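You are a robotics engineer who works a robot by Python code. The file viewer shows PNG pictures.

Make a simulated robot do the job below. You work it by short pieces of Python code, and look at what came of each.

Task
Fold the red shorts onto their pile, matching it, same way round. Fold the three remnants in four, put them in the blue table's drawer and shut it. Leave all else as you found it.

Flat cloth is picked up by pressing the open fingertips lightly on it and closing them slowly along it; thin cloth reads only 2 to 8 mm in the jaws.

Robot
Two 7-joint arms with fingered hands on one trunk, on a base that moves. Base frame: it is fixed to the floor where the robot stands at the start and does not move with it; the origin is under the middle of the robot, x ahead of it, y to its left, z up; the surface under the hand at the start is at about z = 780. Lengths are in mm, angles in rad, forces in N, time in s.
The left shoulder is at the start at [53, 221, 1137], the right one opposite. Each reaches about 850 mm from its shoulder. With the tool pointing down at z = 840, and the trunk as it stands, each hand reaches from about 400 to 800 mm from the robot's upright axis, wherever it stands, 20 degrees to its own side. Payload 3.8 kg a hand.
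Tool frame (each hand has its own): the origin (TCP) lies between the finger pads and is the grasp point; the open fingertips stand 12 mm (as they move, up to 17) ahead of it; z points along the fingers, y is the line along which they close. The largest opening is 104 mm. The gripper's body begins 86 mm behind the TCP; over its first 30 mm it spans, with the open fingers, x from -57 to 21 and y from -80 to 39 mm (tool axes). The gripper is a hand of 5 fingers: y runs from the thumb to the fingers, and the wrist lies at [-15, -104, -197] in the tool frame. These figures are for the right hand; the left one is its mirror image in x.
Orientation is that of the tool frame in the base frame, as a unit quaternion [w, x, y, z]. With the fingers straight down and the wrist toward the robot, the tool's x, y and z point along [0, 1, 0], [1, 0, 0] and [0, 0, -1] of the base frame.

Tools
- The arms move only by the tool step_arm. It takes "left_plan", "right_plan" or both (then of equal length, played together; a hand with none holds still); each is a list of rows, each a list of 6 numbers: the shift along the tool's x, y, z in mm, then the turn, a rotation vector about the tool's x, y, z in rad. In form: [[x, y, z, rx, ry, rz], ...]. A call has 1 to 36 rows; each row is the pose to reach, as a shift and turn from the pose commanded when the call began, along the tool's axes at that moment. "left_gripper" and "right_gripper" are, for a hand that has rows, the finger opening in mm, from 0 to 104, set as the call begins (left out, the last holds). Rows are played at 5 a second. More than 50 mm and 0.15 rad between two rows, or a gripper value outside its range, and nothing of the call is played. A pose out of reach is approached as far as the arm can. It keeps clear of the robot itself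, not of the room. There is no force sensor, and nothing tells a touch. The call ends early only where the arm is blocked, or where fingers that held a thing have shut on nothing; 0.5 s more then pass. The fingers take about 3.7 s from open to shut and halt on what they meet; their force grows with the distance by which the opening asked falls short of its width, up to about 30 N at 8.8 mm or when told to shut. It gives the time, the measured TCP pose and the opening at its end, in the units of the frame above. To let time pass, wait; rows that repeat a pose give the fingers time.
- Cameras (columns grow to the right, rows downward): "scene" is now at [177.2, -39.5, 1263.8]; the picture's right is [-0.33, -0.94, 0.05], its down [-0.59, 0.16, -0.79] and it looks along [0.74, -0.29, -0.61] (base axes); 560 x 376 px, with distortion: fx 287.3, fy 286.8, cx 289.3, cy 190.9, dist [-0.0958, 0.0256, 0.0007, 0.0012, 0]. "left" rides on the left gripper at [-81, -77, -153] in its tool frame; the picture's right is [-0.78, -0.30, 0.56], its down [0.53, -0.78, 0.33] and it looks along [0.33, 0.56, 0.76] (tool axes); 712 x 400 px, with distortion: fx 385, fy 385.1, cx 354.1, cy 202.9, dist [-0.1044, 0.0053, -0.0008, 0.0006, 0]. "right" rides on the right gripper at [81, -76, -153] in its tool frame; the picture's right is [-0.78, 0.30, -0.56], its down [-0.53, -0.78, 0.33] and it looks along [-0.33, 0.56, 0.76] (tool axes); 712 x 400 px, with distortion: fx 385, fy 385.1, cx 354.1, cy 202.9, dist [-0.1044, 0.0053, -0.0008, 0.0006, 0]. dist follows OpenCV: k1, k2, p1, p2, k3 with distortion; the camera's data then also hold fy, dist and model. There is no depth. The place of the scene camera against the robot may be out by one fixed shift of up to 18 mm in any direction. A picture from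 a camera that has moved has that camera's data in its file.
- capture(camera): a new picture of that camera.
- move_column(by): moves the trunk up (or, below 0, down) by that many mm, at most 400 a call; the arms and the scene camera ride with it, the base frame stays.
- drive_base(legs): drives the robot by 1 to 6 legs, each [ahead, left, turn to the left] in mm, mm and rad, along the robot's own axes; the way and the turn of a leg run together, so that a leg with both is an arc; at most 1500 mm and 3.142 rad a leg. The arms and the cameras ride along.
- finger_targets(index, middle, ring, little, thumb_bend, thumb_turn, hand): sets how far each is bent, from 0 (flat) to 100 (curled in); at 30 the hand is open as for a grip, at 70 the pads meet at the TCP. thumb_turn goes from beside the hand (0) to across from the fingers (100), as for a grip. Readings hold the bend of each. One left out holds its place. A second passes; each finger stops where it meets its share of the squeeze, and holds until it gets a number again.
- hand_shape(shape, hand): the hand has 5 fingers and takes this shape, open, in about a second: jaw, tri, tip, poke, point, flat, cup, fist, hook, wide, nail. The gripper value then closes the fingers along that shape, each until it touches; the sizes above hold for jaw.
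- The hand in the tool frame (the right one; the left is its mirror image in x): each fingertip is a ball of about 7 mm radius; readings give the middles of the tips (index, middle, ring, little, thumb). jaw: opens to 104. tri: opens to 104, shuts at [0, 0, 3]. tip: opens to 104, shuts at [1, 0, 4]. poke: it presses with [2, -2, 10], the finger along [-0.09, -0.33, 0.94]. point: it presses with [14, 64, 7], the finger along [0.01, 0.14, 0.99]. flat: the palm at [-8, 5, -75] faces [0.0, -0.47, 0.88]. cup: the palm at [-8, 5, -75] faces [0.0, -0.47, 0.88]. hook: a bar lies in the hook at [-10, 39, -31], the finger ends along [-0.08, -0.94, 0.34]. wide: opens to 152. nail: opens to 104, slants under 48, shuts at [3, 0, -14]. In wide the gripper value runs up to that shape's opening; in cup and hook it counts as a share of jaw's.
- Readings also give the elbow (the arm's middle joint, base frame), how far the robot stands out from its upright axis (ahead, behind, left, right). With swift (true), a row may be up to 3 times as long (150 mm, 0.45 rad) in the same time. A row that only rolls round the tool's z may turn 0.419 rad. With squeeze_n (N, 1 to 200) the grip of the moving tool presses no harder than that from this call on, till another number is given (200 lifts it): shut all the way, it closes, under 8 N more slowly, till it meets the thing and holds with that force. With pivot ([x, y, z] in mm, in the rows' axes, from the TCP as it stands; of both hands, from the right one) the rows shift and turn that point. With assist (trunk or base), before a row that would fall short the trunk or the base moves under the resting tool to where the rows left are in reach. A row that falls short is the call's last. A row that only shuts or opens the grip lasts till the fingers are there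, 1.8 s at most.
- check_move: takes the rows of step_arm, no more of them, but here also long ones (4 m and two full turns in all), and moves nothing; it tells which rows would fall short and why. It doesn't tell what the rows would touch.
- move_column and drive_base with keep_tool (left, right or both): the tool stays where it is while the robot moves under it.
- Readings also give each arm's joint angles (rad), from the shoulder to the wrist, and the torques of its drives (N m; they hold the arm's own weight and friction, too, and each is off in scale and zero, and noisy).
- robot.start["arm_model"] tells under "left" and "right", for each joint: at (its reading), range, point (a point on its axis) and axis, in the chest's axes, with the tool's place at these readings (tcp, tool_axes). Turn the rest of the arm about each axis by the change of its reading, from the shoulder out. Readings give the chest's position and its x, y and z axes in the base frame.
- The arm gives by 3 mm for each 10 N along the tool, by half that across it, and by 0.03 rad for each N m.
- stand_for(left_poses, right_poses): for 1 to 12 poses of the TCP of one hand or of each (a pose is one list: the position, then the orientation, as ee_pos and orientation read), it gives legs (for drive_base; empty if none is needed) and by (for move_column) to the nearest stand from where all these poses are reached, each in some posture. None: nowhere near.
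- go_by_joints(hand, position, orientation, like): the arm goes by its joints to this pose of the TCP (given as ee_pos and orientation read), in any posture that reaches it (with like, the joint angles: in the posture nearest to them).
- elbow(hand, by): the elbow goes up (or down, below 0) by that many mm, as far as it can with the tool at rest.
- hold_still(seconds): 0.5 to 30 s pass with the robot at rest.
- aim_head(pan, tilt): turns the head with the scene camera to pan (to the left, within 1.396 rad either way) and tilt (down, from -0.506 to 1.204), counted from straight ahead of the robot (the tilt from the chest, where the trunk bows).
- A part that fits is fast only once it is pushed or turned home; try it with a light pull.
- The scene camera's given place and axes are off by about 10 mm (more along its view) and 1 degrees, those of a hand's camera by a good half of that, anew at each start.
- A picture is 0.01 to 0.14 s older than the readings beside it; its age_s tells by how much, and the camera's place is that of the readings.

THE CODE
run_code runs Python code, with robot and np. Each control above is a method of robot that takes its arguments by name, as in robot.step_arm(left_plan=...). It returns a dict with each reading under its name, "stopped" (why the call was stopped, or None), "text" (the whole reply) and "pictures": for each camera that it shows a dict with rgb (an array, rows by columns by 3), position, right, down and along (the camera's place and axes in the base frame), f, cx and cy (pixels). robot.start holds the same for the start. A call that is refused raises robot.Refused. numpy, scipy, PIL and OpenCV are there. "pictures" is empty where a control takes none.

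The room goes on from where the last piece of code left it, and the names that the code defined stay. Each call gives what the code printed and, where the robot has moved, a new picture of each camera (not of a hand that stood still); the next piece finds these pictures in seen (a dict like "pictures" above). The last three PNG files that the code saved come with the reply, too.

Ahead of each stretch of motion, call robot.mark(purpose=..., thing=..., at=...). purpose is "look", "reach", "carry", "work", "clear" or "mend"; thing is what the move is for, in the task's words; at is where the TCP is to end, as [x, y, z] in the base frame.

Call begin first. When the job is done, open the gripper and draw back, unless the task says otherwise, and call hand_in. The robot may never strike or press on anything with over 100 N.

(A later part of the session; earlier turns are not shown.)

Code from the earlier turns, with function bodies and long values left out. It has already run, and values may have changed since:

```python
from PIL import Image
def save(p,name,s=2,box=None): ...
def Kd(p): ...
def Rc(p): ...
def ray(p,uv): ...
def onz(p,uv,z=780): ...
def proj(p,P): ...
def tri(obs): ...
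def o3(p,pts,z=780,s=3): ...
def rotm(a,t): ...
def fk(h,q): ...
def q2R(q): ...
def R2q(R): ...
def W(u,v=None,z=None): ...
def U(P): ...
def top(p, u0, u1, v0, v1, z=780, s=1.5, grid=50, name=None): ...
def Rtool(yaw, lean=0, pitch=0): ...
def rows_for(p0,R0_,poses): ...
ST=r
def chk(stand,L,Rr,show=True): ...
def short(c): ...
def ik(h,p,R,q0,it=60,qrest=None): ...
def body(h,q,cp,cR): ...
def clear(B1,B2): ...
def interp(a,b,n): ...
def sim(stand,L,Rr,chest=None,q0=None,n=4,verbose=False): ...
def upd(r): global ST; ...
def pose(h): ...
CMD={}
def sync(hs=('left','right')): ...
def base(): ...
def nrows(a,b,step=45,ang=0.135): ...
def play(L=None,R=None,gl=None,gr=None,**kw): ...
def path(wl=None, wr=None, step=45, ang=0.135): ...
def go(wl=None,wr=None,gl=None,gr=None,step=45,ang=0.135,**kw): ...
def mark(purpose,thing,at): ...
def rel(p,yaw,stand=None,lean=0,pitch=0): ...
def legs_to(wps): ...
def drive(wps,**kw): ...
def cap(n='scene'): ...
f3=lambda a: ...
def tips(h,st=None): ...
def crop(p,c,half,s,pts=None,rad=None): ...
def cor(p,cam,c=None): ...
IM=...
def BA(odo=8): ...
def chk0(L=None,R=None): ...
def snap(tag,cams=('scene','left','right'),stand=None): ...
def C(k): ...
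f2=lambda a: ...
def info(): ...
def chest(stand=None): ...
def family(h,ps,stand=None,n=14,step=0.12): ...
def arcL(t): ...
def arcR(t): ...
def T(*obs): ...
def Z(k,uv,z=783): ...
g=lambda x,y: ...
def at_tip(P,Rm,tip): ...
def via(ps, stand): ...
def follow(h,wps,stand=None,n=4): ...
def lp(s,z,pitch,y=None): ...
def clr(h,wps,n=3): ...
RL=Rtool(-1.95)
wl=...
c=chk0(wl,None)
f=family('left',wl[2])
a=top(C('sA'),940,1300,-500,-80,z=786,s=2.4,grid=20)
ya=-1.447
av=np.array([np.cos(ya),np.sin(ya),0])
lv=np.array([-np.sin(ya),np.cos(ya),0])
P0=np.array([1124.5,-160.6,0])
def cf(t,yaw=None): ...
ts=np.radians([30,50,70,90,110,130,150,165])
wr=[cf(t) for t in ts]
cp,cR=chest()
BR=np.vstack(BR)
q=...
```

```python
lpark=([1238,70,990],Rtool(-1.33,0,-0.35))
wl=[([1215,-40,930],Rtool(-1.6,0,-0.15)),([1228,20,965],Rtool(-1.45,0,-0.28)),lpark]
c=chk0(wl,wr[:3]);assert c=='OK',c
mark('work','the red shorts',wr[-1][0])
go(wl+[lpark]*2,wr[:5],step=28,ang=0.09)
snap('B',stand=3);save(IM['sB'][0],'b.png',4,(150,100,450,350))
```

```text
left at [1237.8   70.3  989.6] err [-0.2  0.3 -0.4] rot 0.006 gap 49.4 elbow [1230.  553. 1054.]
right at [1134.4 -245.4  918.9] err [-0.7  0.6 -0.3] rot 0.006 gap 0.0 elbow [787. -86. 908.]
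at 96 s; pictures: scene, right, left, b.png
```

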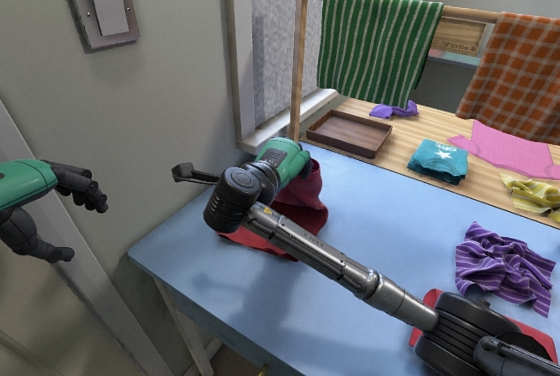

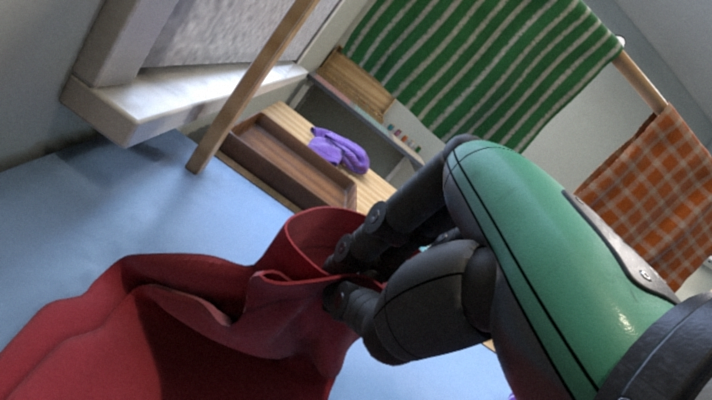

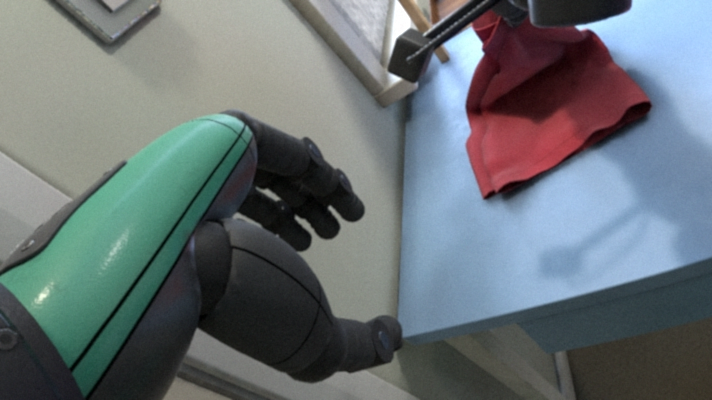

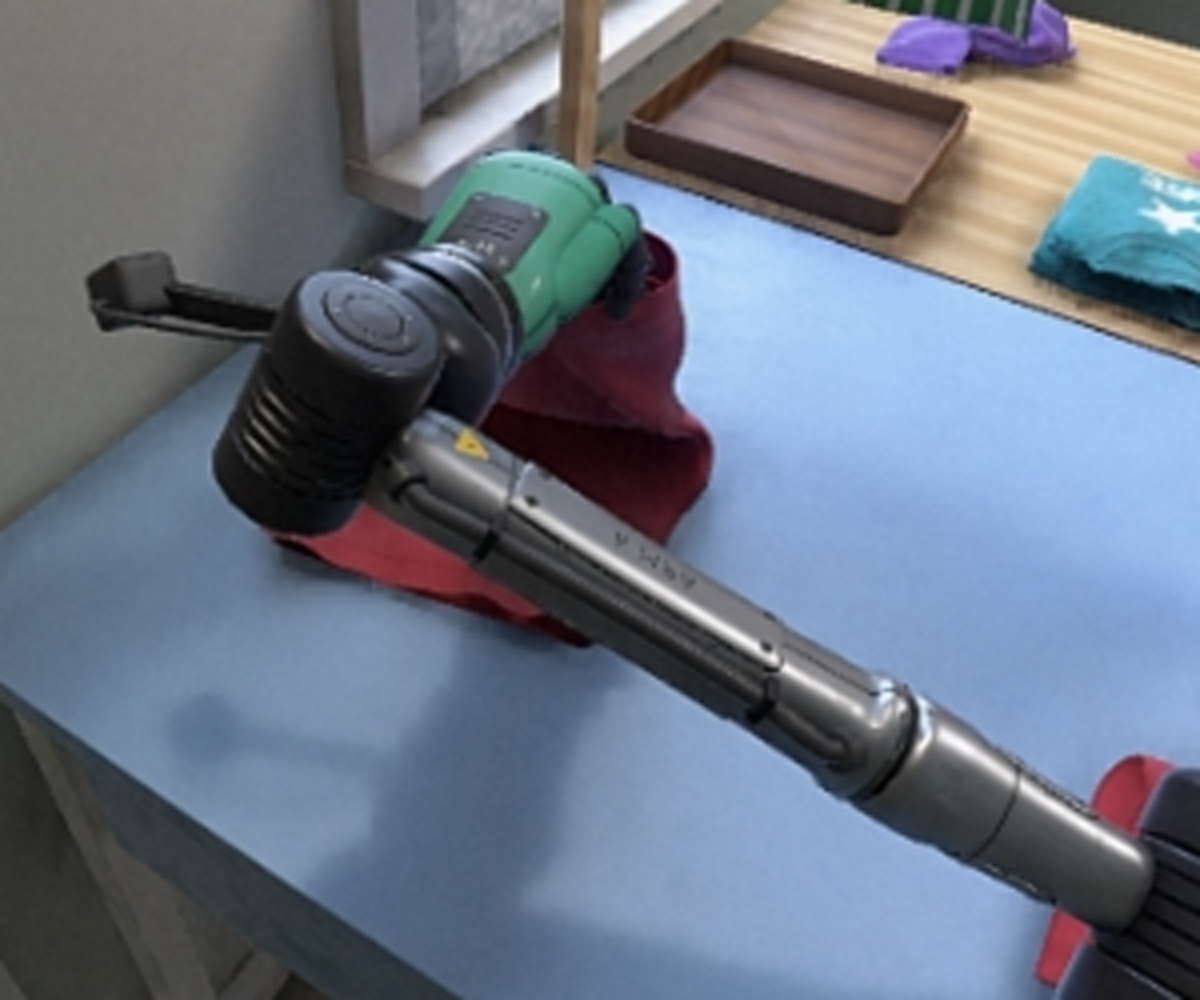

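```python
upd(robot.elbow(hand='right',by=30));print(U(ST['right_elbow']),pose('right')[0]);sync(['right'])
go(None,wr[5:],step=16,ang=0.09)
snap('C',stand=3);save(IM['sC'][0],'b.png',4,(150,100,450,350));Image.fromarray(crop(IM['lC'][0],(550,120),(120,110),5)).save('a.png');save(IM['rC'][0],'c.png',2)
```

```text
[ 784.43 -123.46  939.9 ] [1134.12 -245.72  919.2 ]
right at [1123.4 -151.2  830.4] err [-0.   0.7 -0.2] rot 0.005 gap 0.0 elbow [764. -26. 869.]
at 100 s; pictures: scene, right, b.png, a.png, c.png
```

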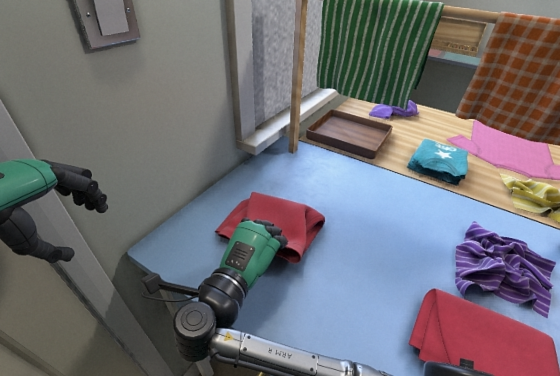

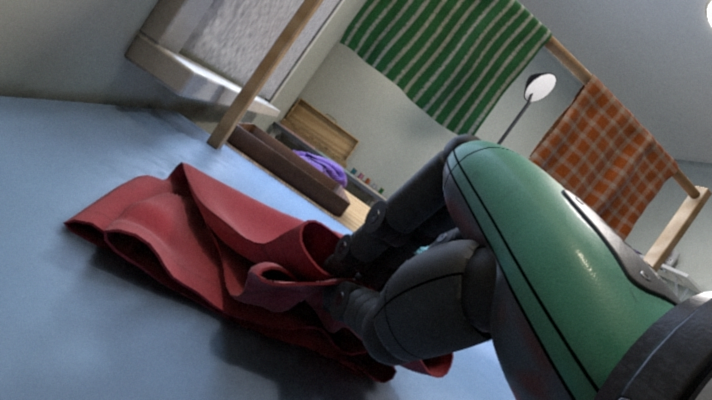

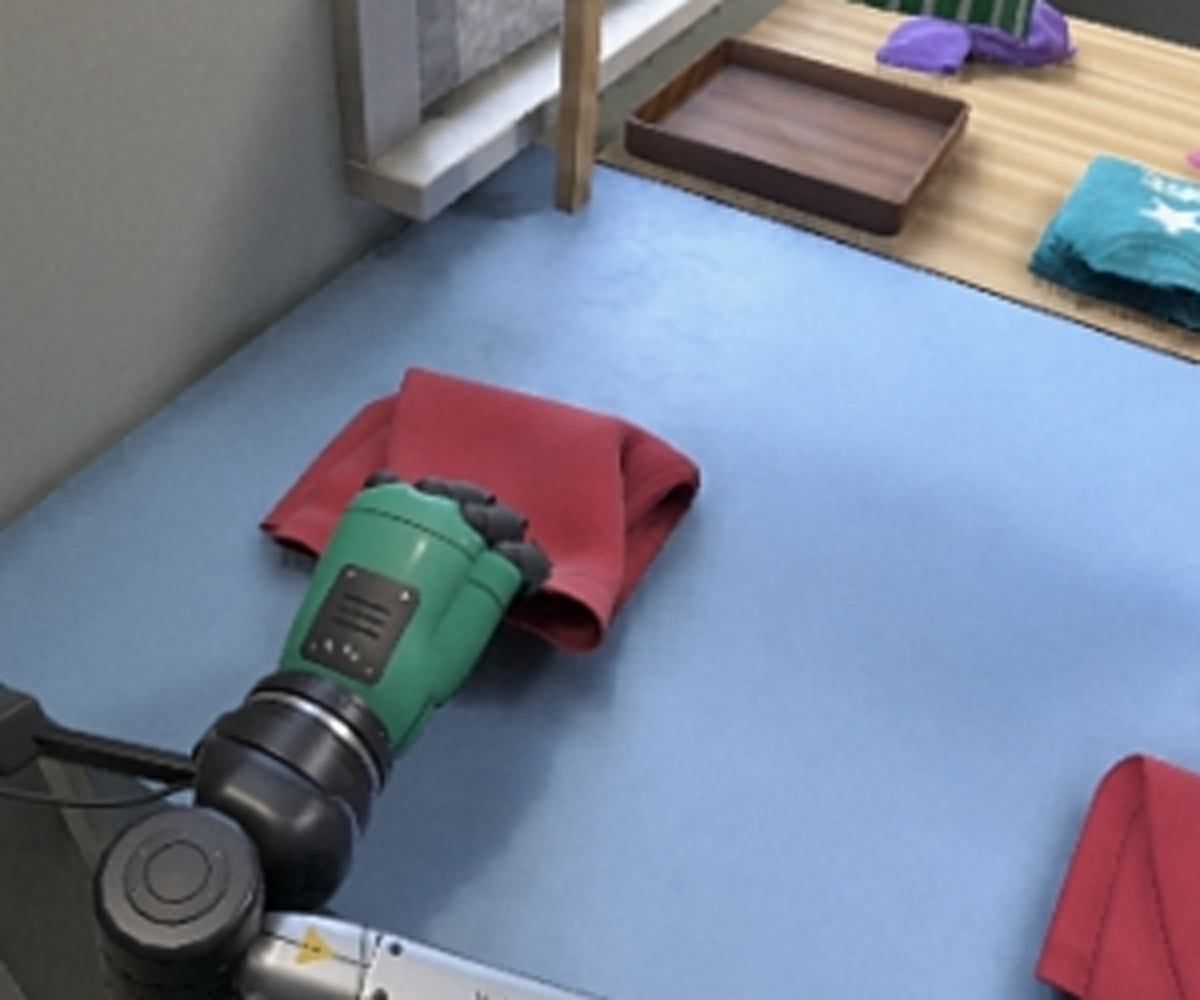

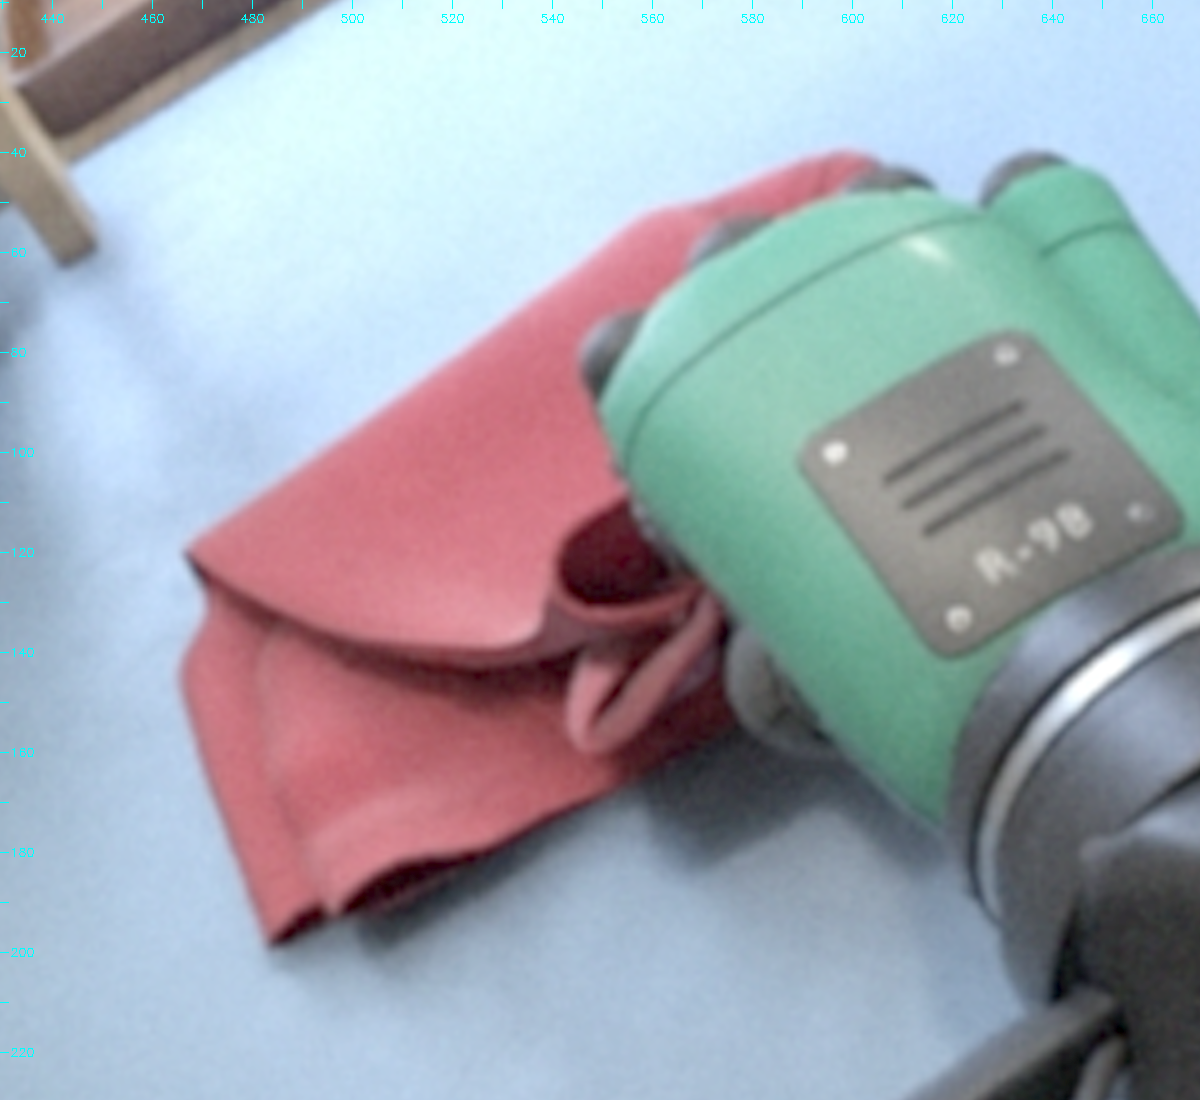

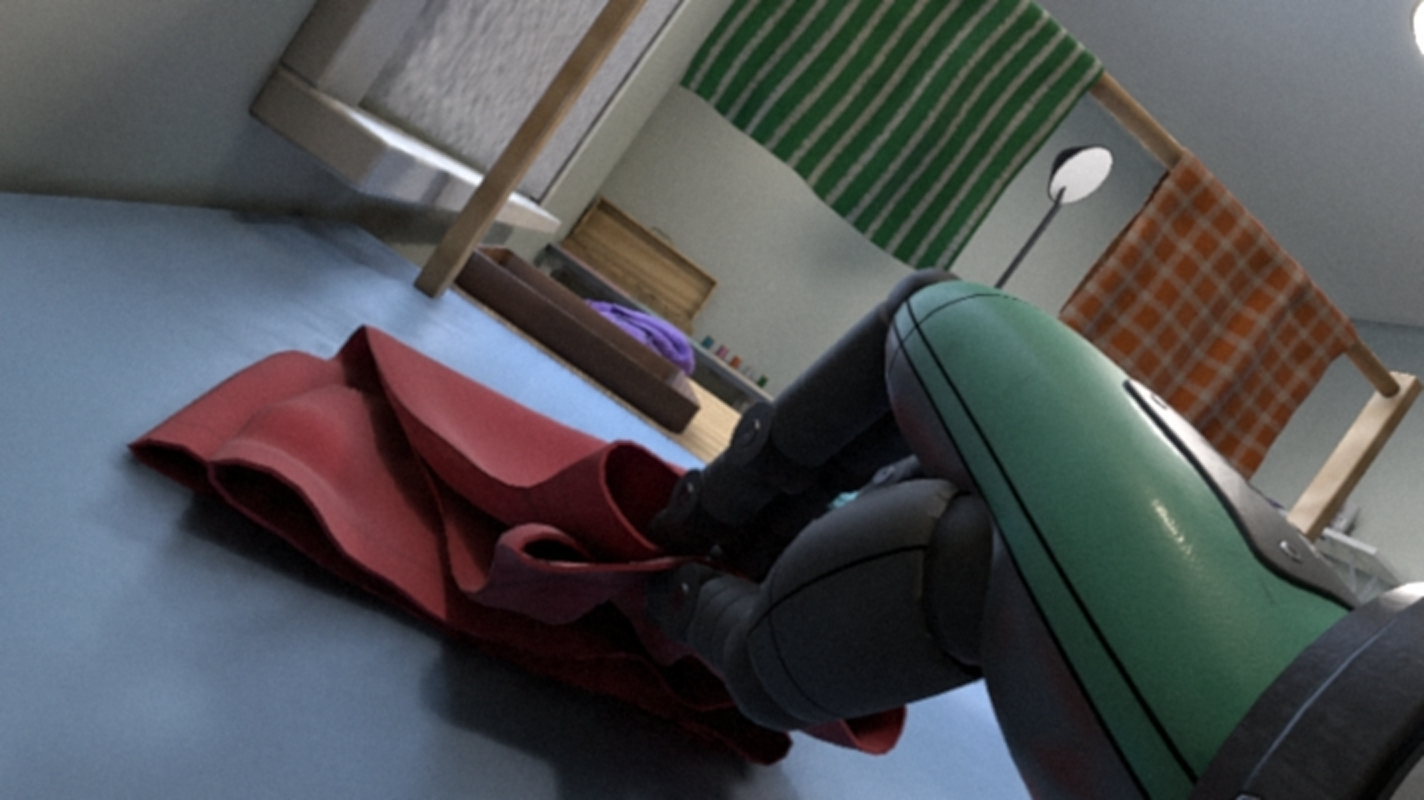

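```python
g=lambda x,y:(150+x/4-0.4,100+y/4-0.4)
print('hem outer',T(('sC',g(261,526)),('lC',(483.5,199)),('rC',f2((129,446)))))
print('fold outer',T(('sC',g(409,368)),('lC',(466.5,120)),('rC',f2((364,324)))))
print('waist outer top',T(('lC',(541,124)),('rC',f2((604,452)))))
print('waist outer low',T(('lC',(546,158)),('rC',f2((507,535)))))
print('waist centre',T(('sC',g(598,645)),('rC',f2((900,735)))))
print('fold centre',T(('sC',g(690,462)),('lC',(602,40))), T(('sC',g(622,418)),('lC',(560,52))))
print('hem inner',Z('rC',f2((775,765)),781))
a=top(C('sC'),980,1300,-380,-60,z=800,s=2.8,grid=20)
Image.fromarray((255*(a/255.)**0.7).astype(np.uint8)).save('c.png')
```

```text
hem outer (array([1249. , -151.7,  775.9]), [0.3, 1.1, 1.4])
fold outer (array([1245.6, -286.7,  794.9]), [0.4, 1.9, 2.0])
waist outer top (array([1157. , -153.9,  838.1]), [0.6, 0.6])
waist outer low (array([1166.4, -128.8,  817.7]), [0.0, 0.0])
waist centre (array([1043.5, -151.5,  817.1]), [0.9, 0.9])
fold centre (array([1061.1, -294.9,  801.8]), [2.0, 2.0]) (array([1107.6, -300.8,  809.7]), [0.4, 0.4])
hem inner [[1054.3 -173.7  781. ]]
at 100 s; pictures: c.png
```

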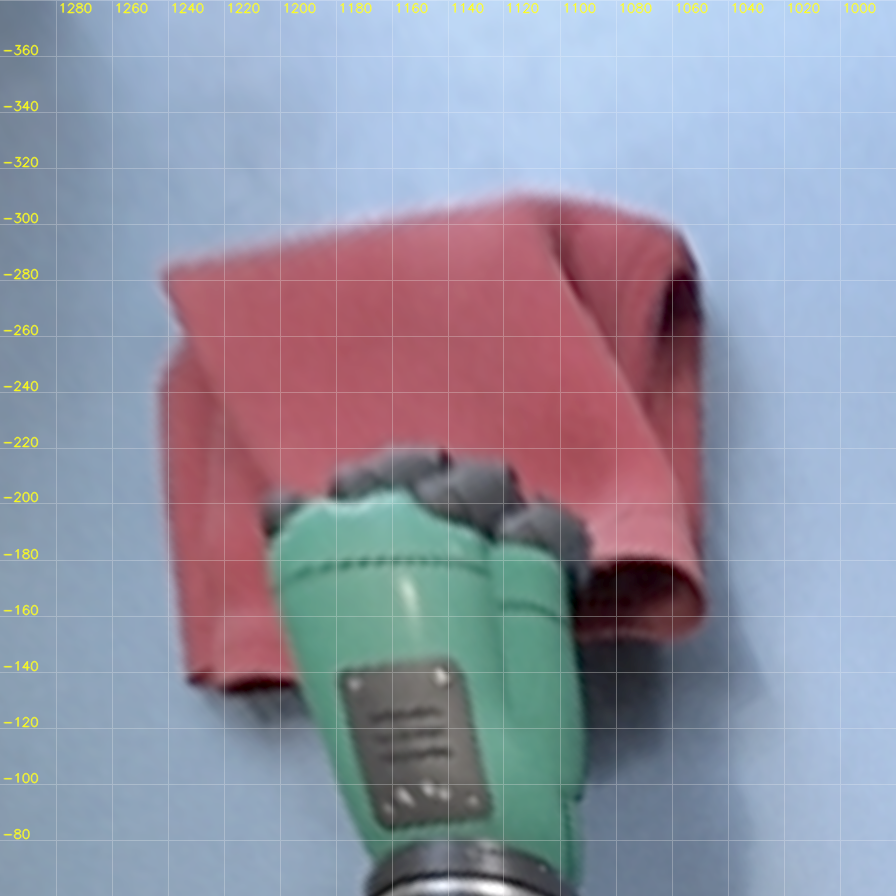

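```python
p,Rm=CMD['right'];p1=p-22*av-4*lv+[0,0,-6]
wr=[(p1,Rm),(p1-25*av+[0,0,10],Rm),(p1-45*av+[0,0,35],Rtool(ya,0,-0.85)),(p1-40*av+[0,0,75],Rtool(ya,0,-0.72))]
c=chk0(None,wr);print(c);follow('right',wr);assert c=='OK'
go(None,wr[:1],step=8)
mark('clear','the red shorts',wr[-1][0])
_,Rr=path(None,wr[1:],step=14)
play(None,[wr[0]]*4+Rr,gr=34)
snap('D',stand=3);Image.fromarray(crop(IM['lD'][0],(550,120),(120,110),5)).save('a.png');save(IM['rD'][0],'b.png',2)
a=top(C('sD'),980,1300,-380,-60,z=797,s=2.8,grid=20)
Image.fromarray((255*(a/255.)**0.7).astype(np.uint8)).save('c.png')
```

```text
OK
[1117. -131.  825.] e 0 elbow [761. -17. 865.] wrist [1075.   83.  878.] [ 0.47  0.2  -1.01  1.7  -1.14 -1.8   1.46]
[1114. -106.  835.] e 0 elbow [764.  -8. 863.] wrist [1072.  107.  888.] [ 0.46  0.18 -1.05  1.73 -1.17 -1.85  1.43]
[1111.  -86.  860.] e 0 elbow [771.  -3. 863.] wrist [1069.  128.  911.] [ 0.47  0.15 -1.07  1.79 -1.21 -1.9   1.35]
[1112.  -91.  900.] e 0 elbow [785.  -4. 868.] wrist [1071.  114.  979.] [ 0.5   0.12 -0.98  1.93 -1.11 -1.93  1.19]
right at [1116.9 -129.8  824.9] err [0.2 0.8 0.3] rot 0.008 gap 0.0 elbow [761. -16. 865.]
right at [1111.8  -90.9  899.2] err [-0.  -0.1 -0.4] rot 0.005 gap 34.4 elbow [780.  11. 862.]
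at 105 s; pictures: scene, right, a.png, b.png, c.png
```

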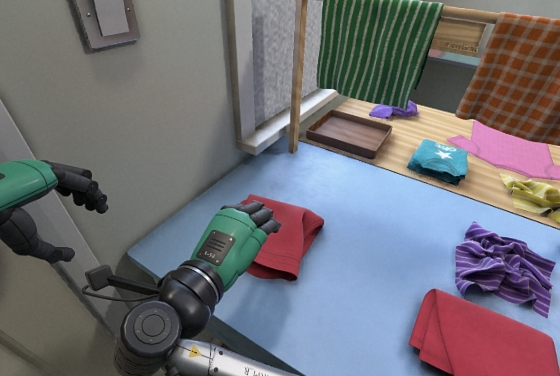

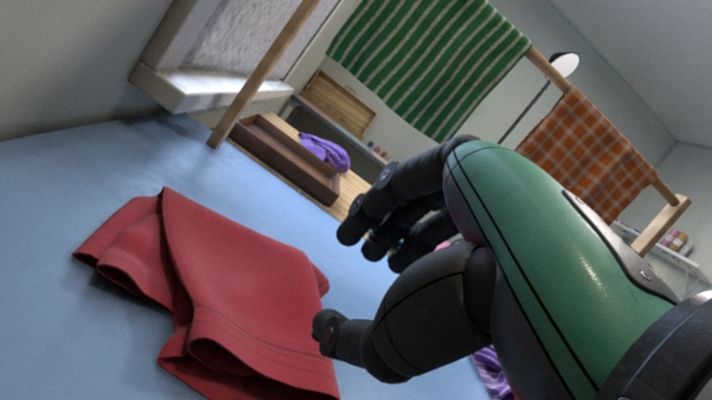

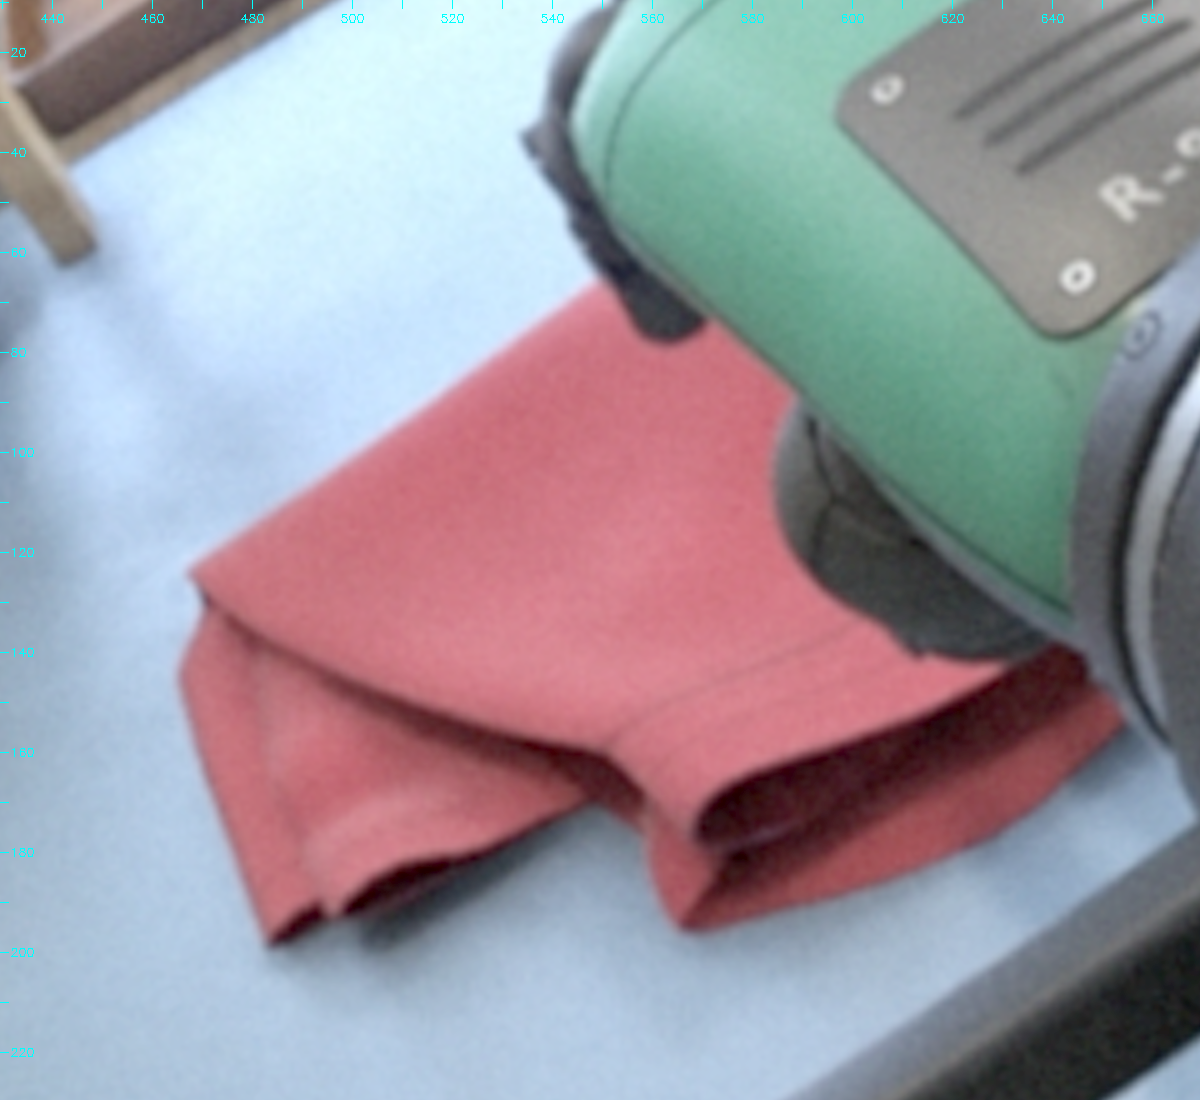

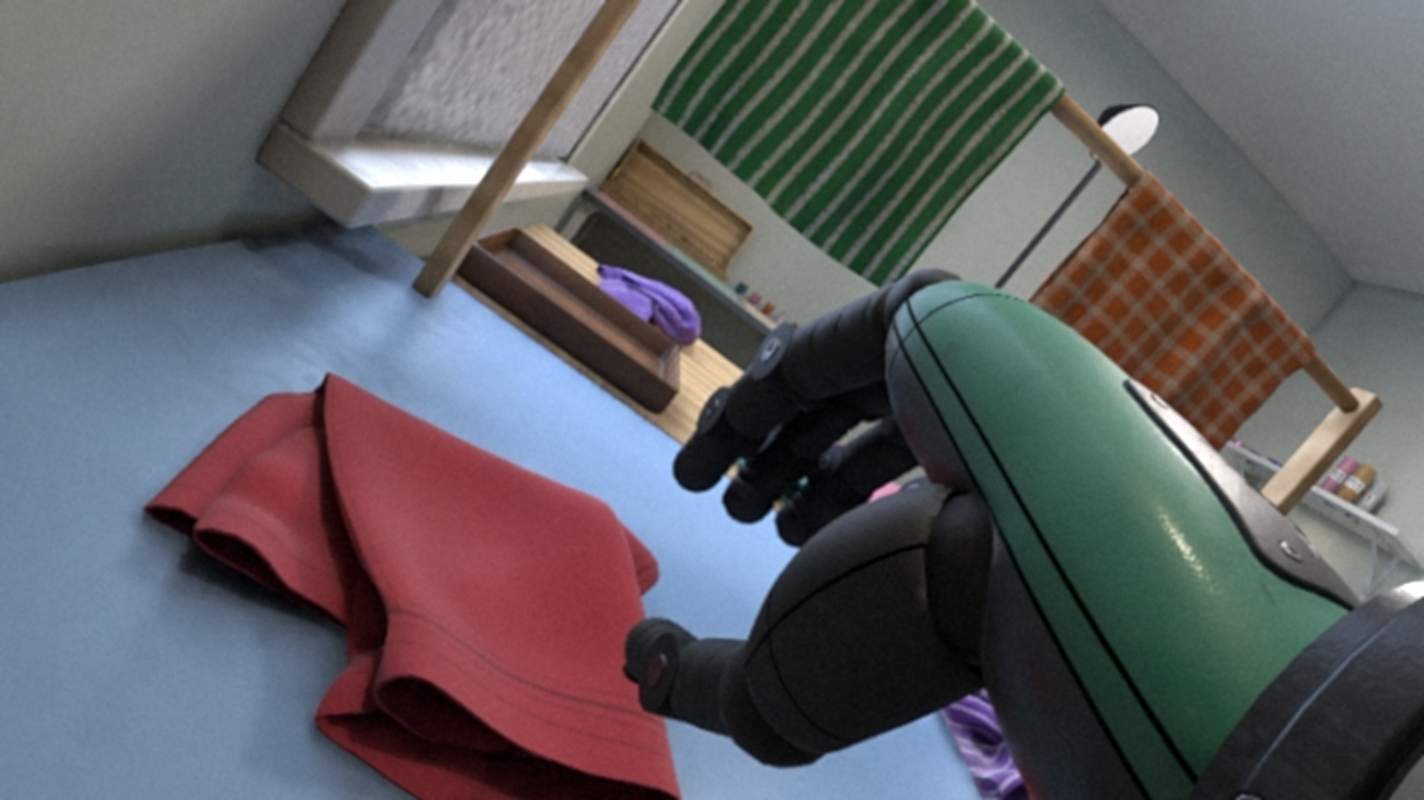

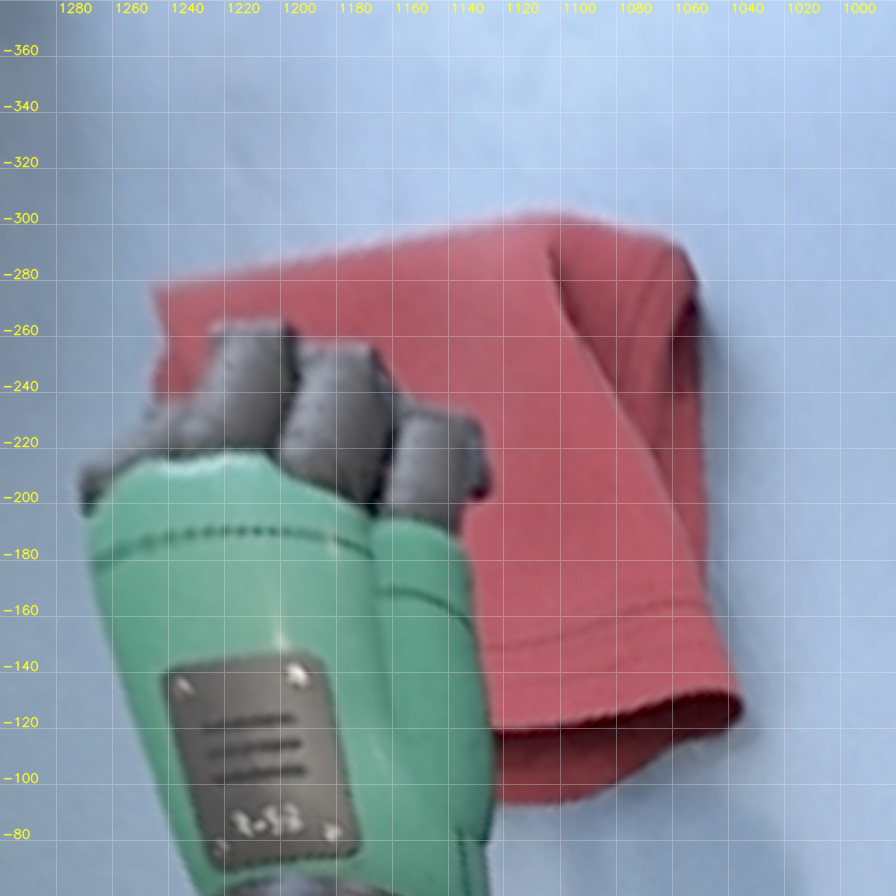

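```python
print('waist outer top',T(('lD',(568,175)),('rD',f2((378,690)))))
print('waist outer low',T(('lD',(566,195)),('rD',f2((315,720)))))
print('fold outer',T(('lD',(467,123.5)),('rD',f2((328,372)))))
print('hem outer top',T(('lD',(495,192)),('rD',f2((194,535)))))
Image.fromarray(crop(IM['sD'][0],(285,240),(55,50),10)).save('a.png')
```

```text
waist outer top (array([1153.4, -108.8,  802.4]), [2.1, 2.1])
waist outer low (array([1163.1,  -98.7,  789.7]), [1.1, 1.1])
fold outer (array([1247.7, -284.3,  789.8]), [1.4, 1.4])
hem outer top (array([1231.9, -153. ,  776.5]), [2.9, 2.9])
at 105 s; pictures: a.png
```

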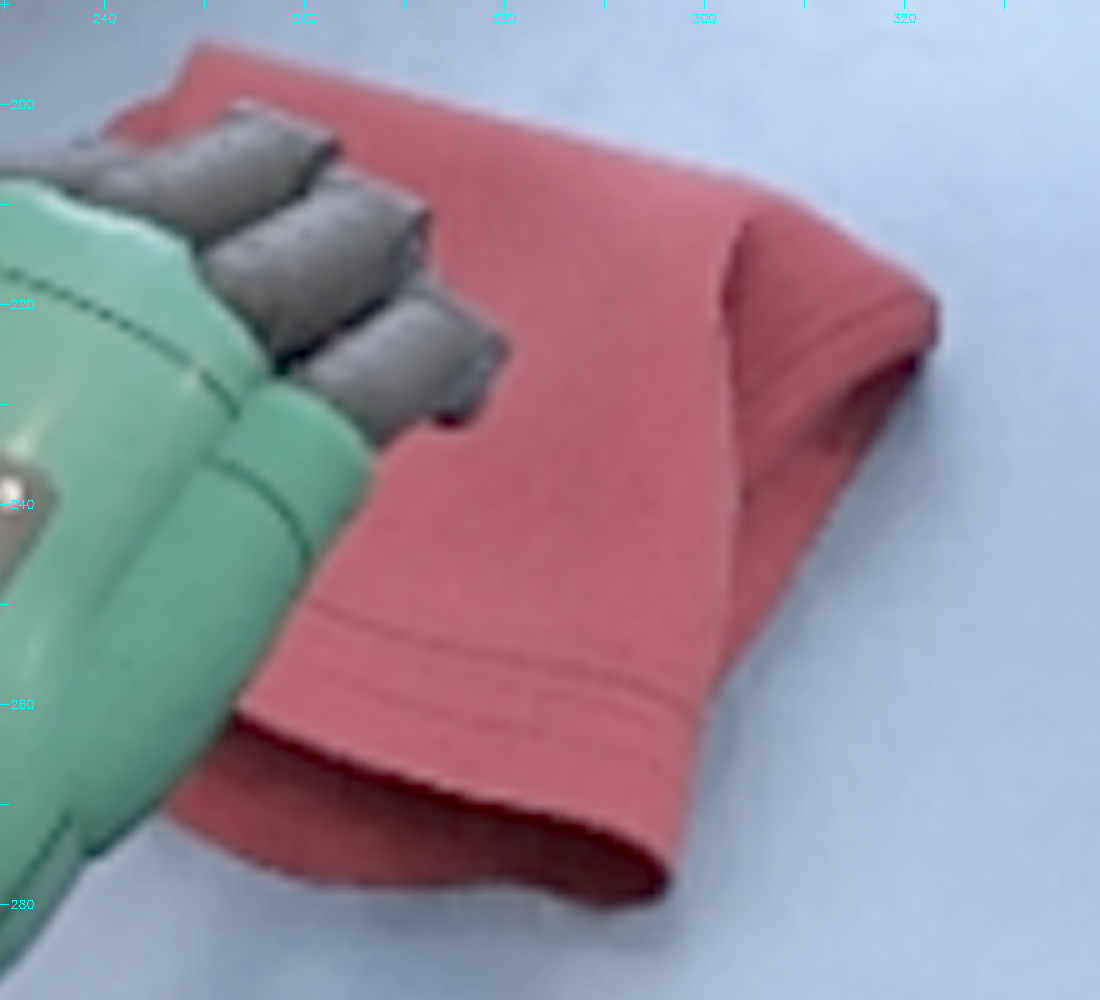

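```python
yb=-1.465;RR=Rtool(yb);bv=np.array([np.cos(yb),np.sin(yb),0])
gp=np.array([1150,-281,0.])
wr=[([1125,-170,905],Rtool(yb,0,-0.42)),(gp+[0,0,850],Rtool(yb,0,-0.08)),(gp+[0,0,828],RR)]
c=chk0(None,wr);assert c=='OK',c
mark('reach','the red shorts',gp+[0,0,792])
go(None,wr,gr=48,step=35,ang=0.11)
snap('E',stand=3);save(IM['rE'][0],'b.png',2);Image.fromarray(crop(IM['lE'][0],(550,120),(120,110),5)).save('a.png')
a=top(C('sE'),980,1300,-380,-60,z=797,s=2.8,grid=20)
Image.fromarray((255*(a/255.)**0.7).astype(np.uint8)).save('c.png')
```

```text
right at [1149.9 -280.4  827.9] err [-0.1  0.6 -0.1] rot 0.004 gap 46.9 elbow [827. -78. 922.]
at 107 s; pictures: scene, right, b.png, a.png, c.png
```

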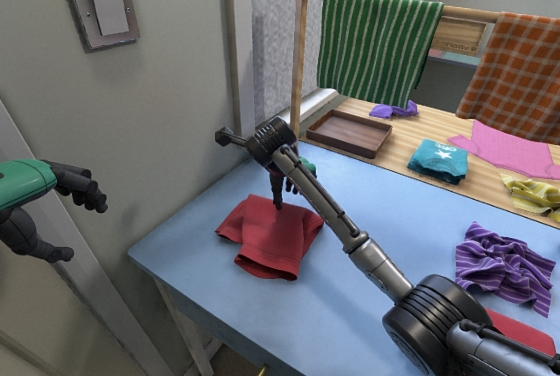

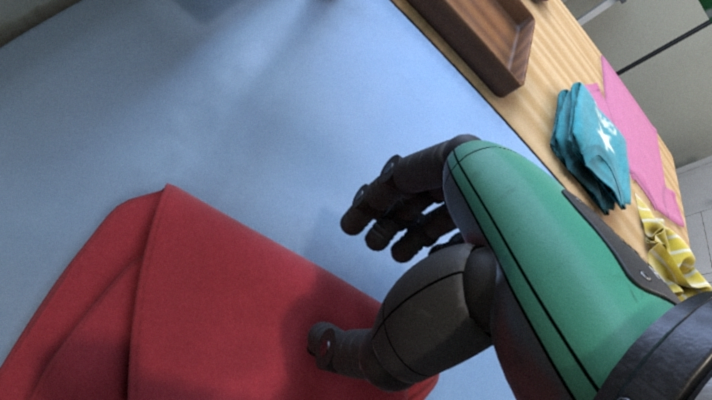

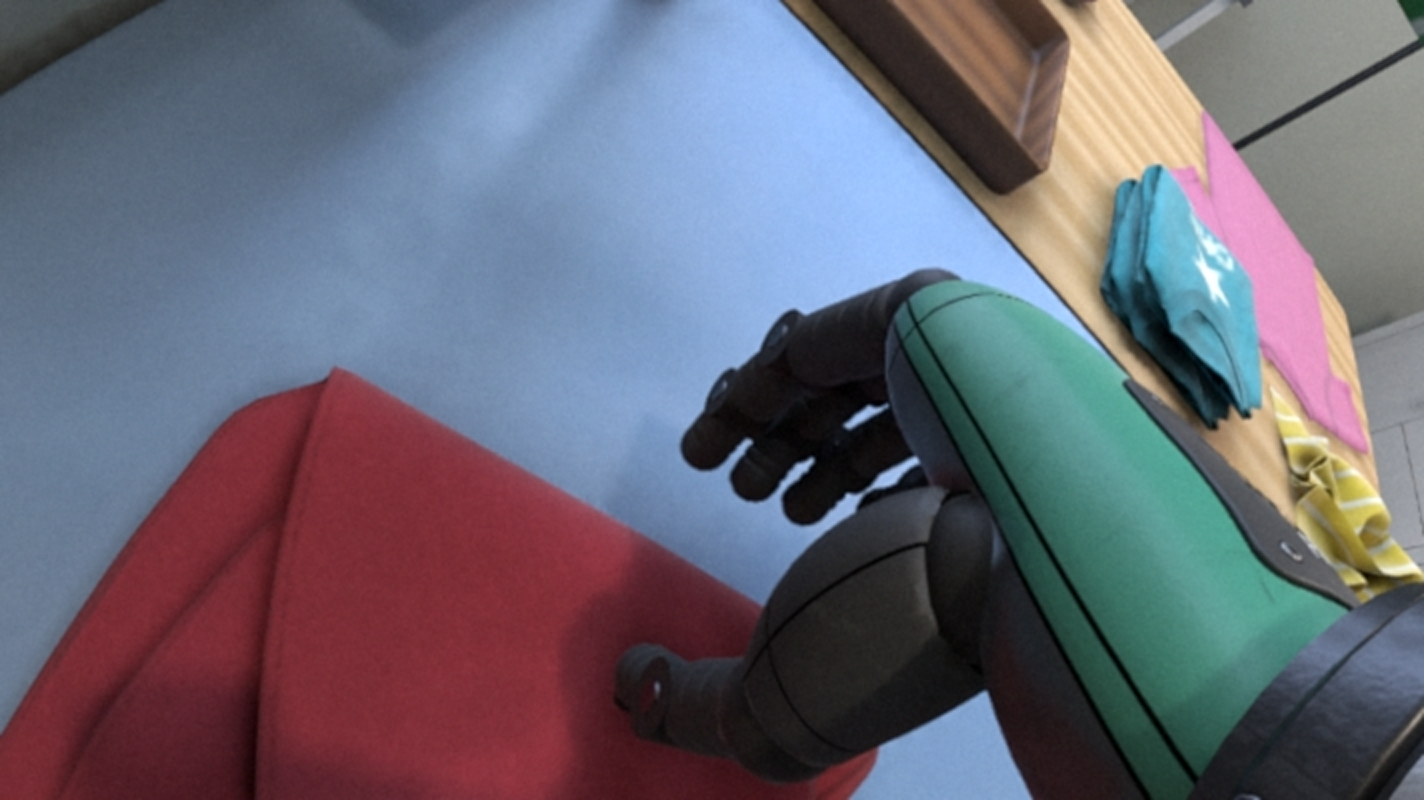

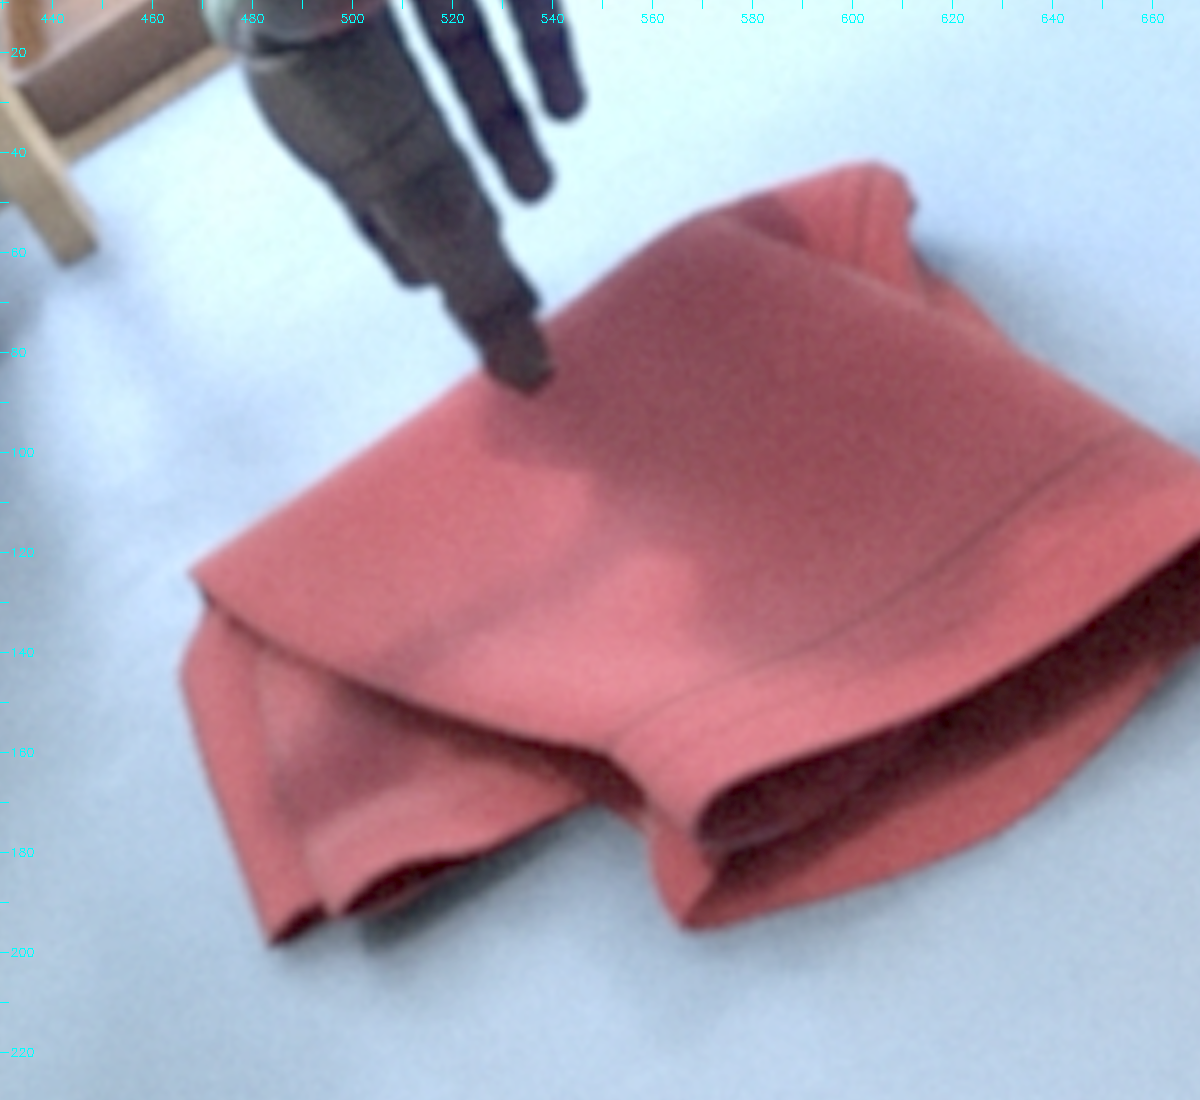

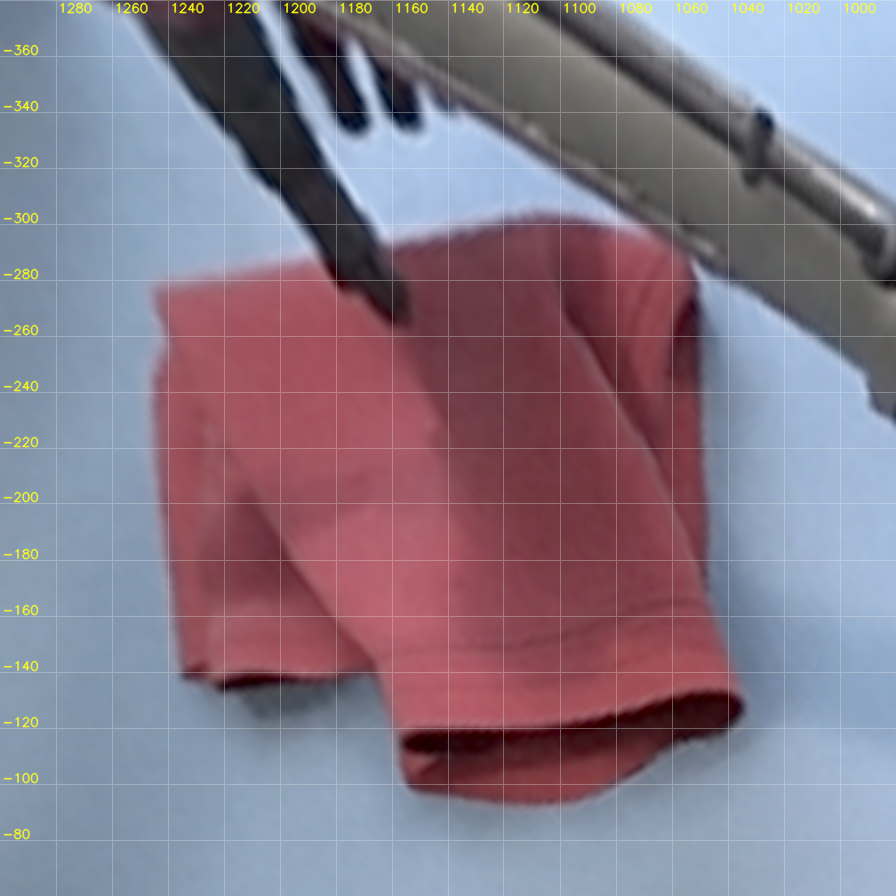

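```python
gp=np.array([1149,-276,0.])
go(None,[(gp+[0,0,808],RR),(gp+[0,0,790],RR)],step=[20,9]);info();TH0=U(tips('right'))[4];print(TH0)
mark('work','the red shorts',gp-18*bv+[0,0,790])
play(None,[(gp-k*bv+[0,0,790],RR) for k in(1,3,6,9,12,15,17,18,18)],gr=0);info();print(U(tips('right')))
snap('F',stand=3);save(IM['rF'][0],'b.png',2);Image.fromarray(crop(IM['lF'][0],(550,120),(120,110),5)).save('a.png')
a=top(C('sF'),980,1300,-380,-60,z=797,s=2.8,grid=20)
Image.fromarray((255*(a/255.)**0.7).astype(np.uint8)).save('c.png')
```

```text
right at [1149.2 -276.2  794. ] err [ 0.2 -0.2  4. ] rot 0.003 gap 47.0 elbow [816. -80. 917.]
left tq [9.23, 2.39, 8.37, 1.76, -0.61, 0.82, 0.07] bend [50.0, 51.0, 51.0, 50.0, 52.0, 100.0] tipz [ 990.6  990.3  994.  1005.6  968.2]
right tq [11.36, 0.24, 1.82, 3.99, -0.13, -0.01, -0.11] bend [52.0, 52.0, 52.0, 52.0, 52.0, 100.0] tipz [783.1 782.1 786.  798.8 783.6]
[1146.22 -245.07  790.56]
right at [1147.8 -259.8  794.3] err [ 0.7 -1.7  4.3] rot 0.005 gap 0.0 elbow [813. -74. 911.]
left tq [9.7, 2.51, 8.36, 1.67, -0.54, 0.78, 0.05] bend [50.0, 51.0, 51.0, 50.0, 52.0, 100.0] tipz [ 990.6  990.3  994.  1005.6  968.2]
right tq [9.74, -0.95, 1.13, 4.44, 0.34, -0.26, -0.03] bend [70.0, 70.0, 71.0, 72.0, 62.0, 100.0] tipz [783.3 781.9 787.2 798.9 784.8]
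[[1154.26 -261.01  790.32]
 [1135.27 -264.88  788.9 ]
 [1119.82 -262.6   794.16]
 [1106.22 -265.33  805.94]
 [1144.87 -244.92  791.83]]
at 113 s; pictures: scene, right, b.png, a.png, c.png
```

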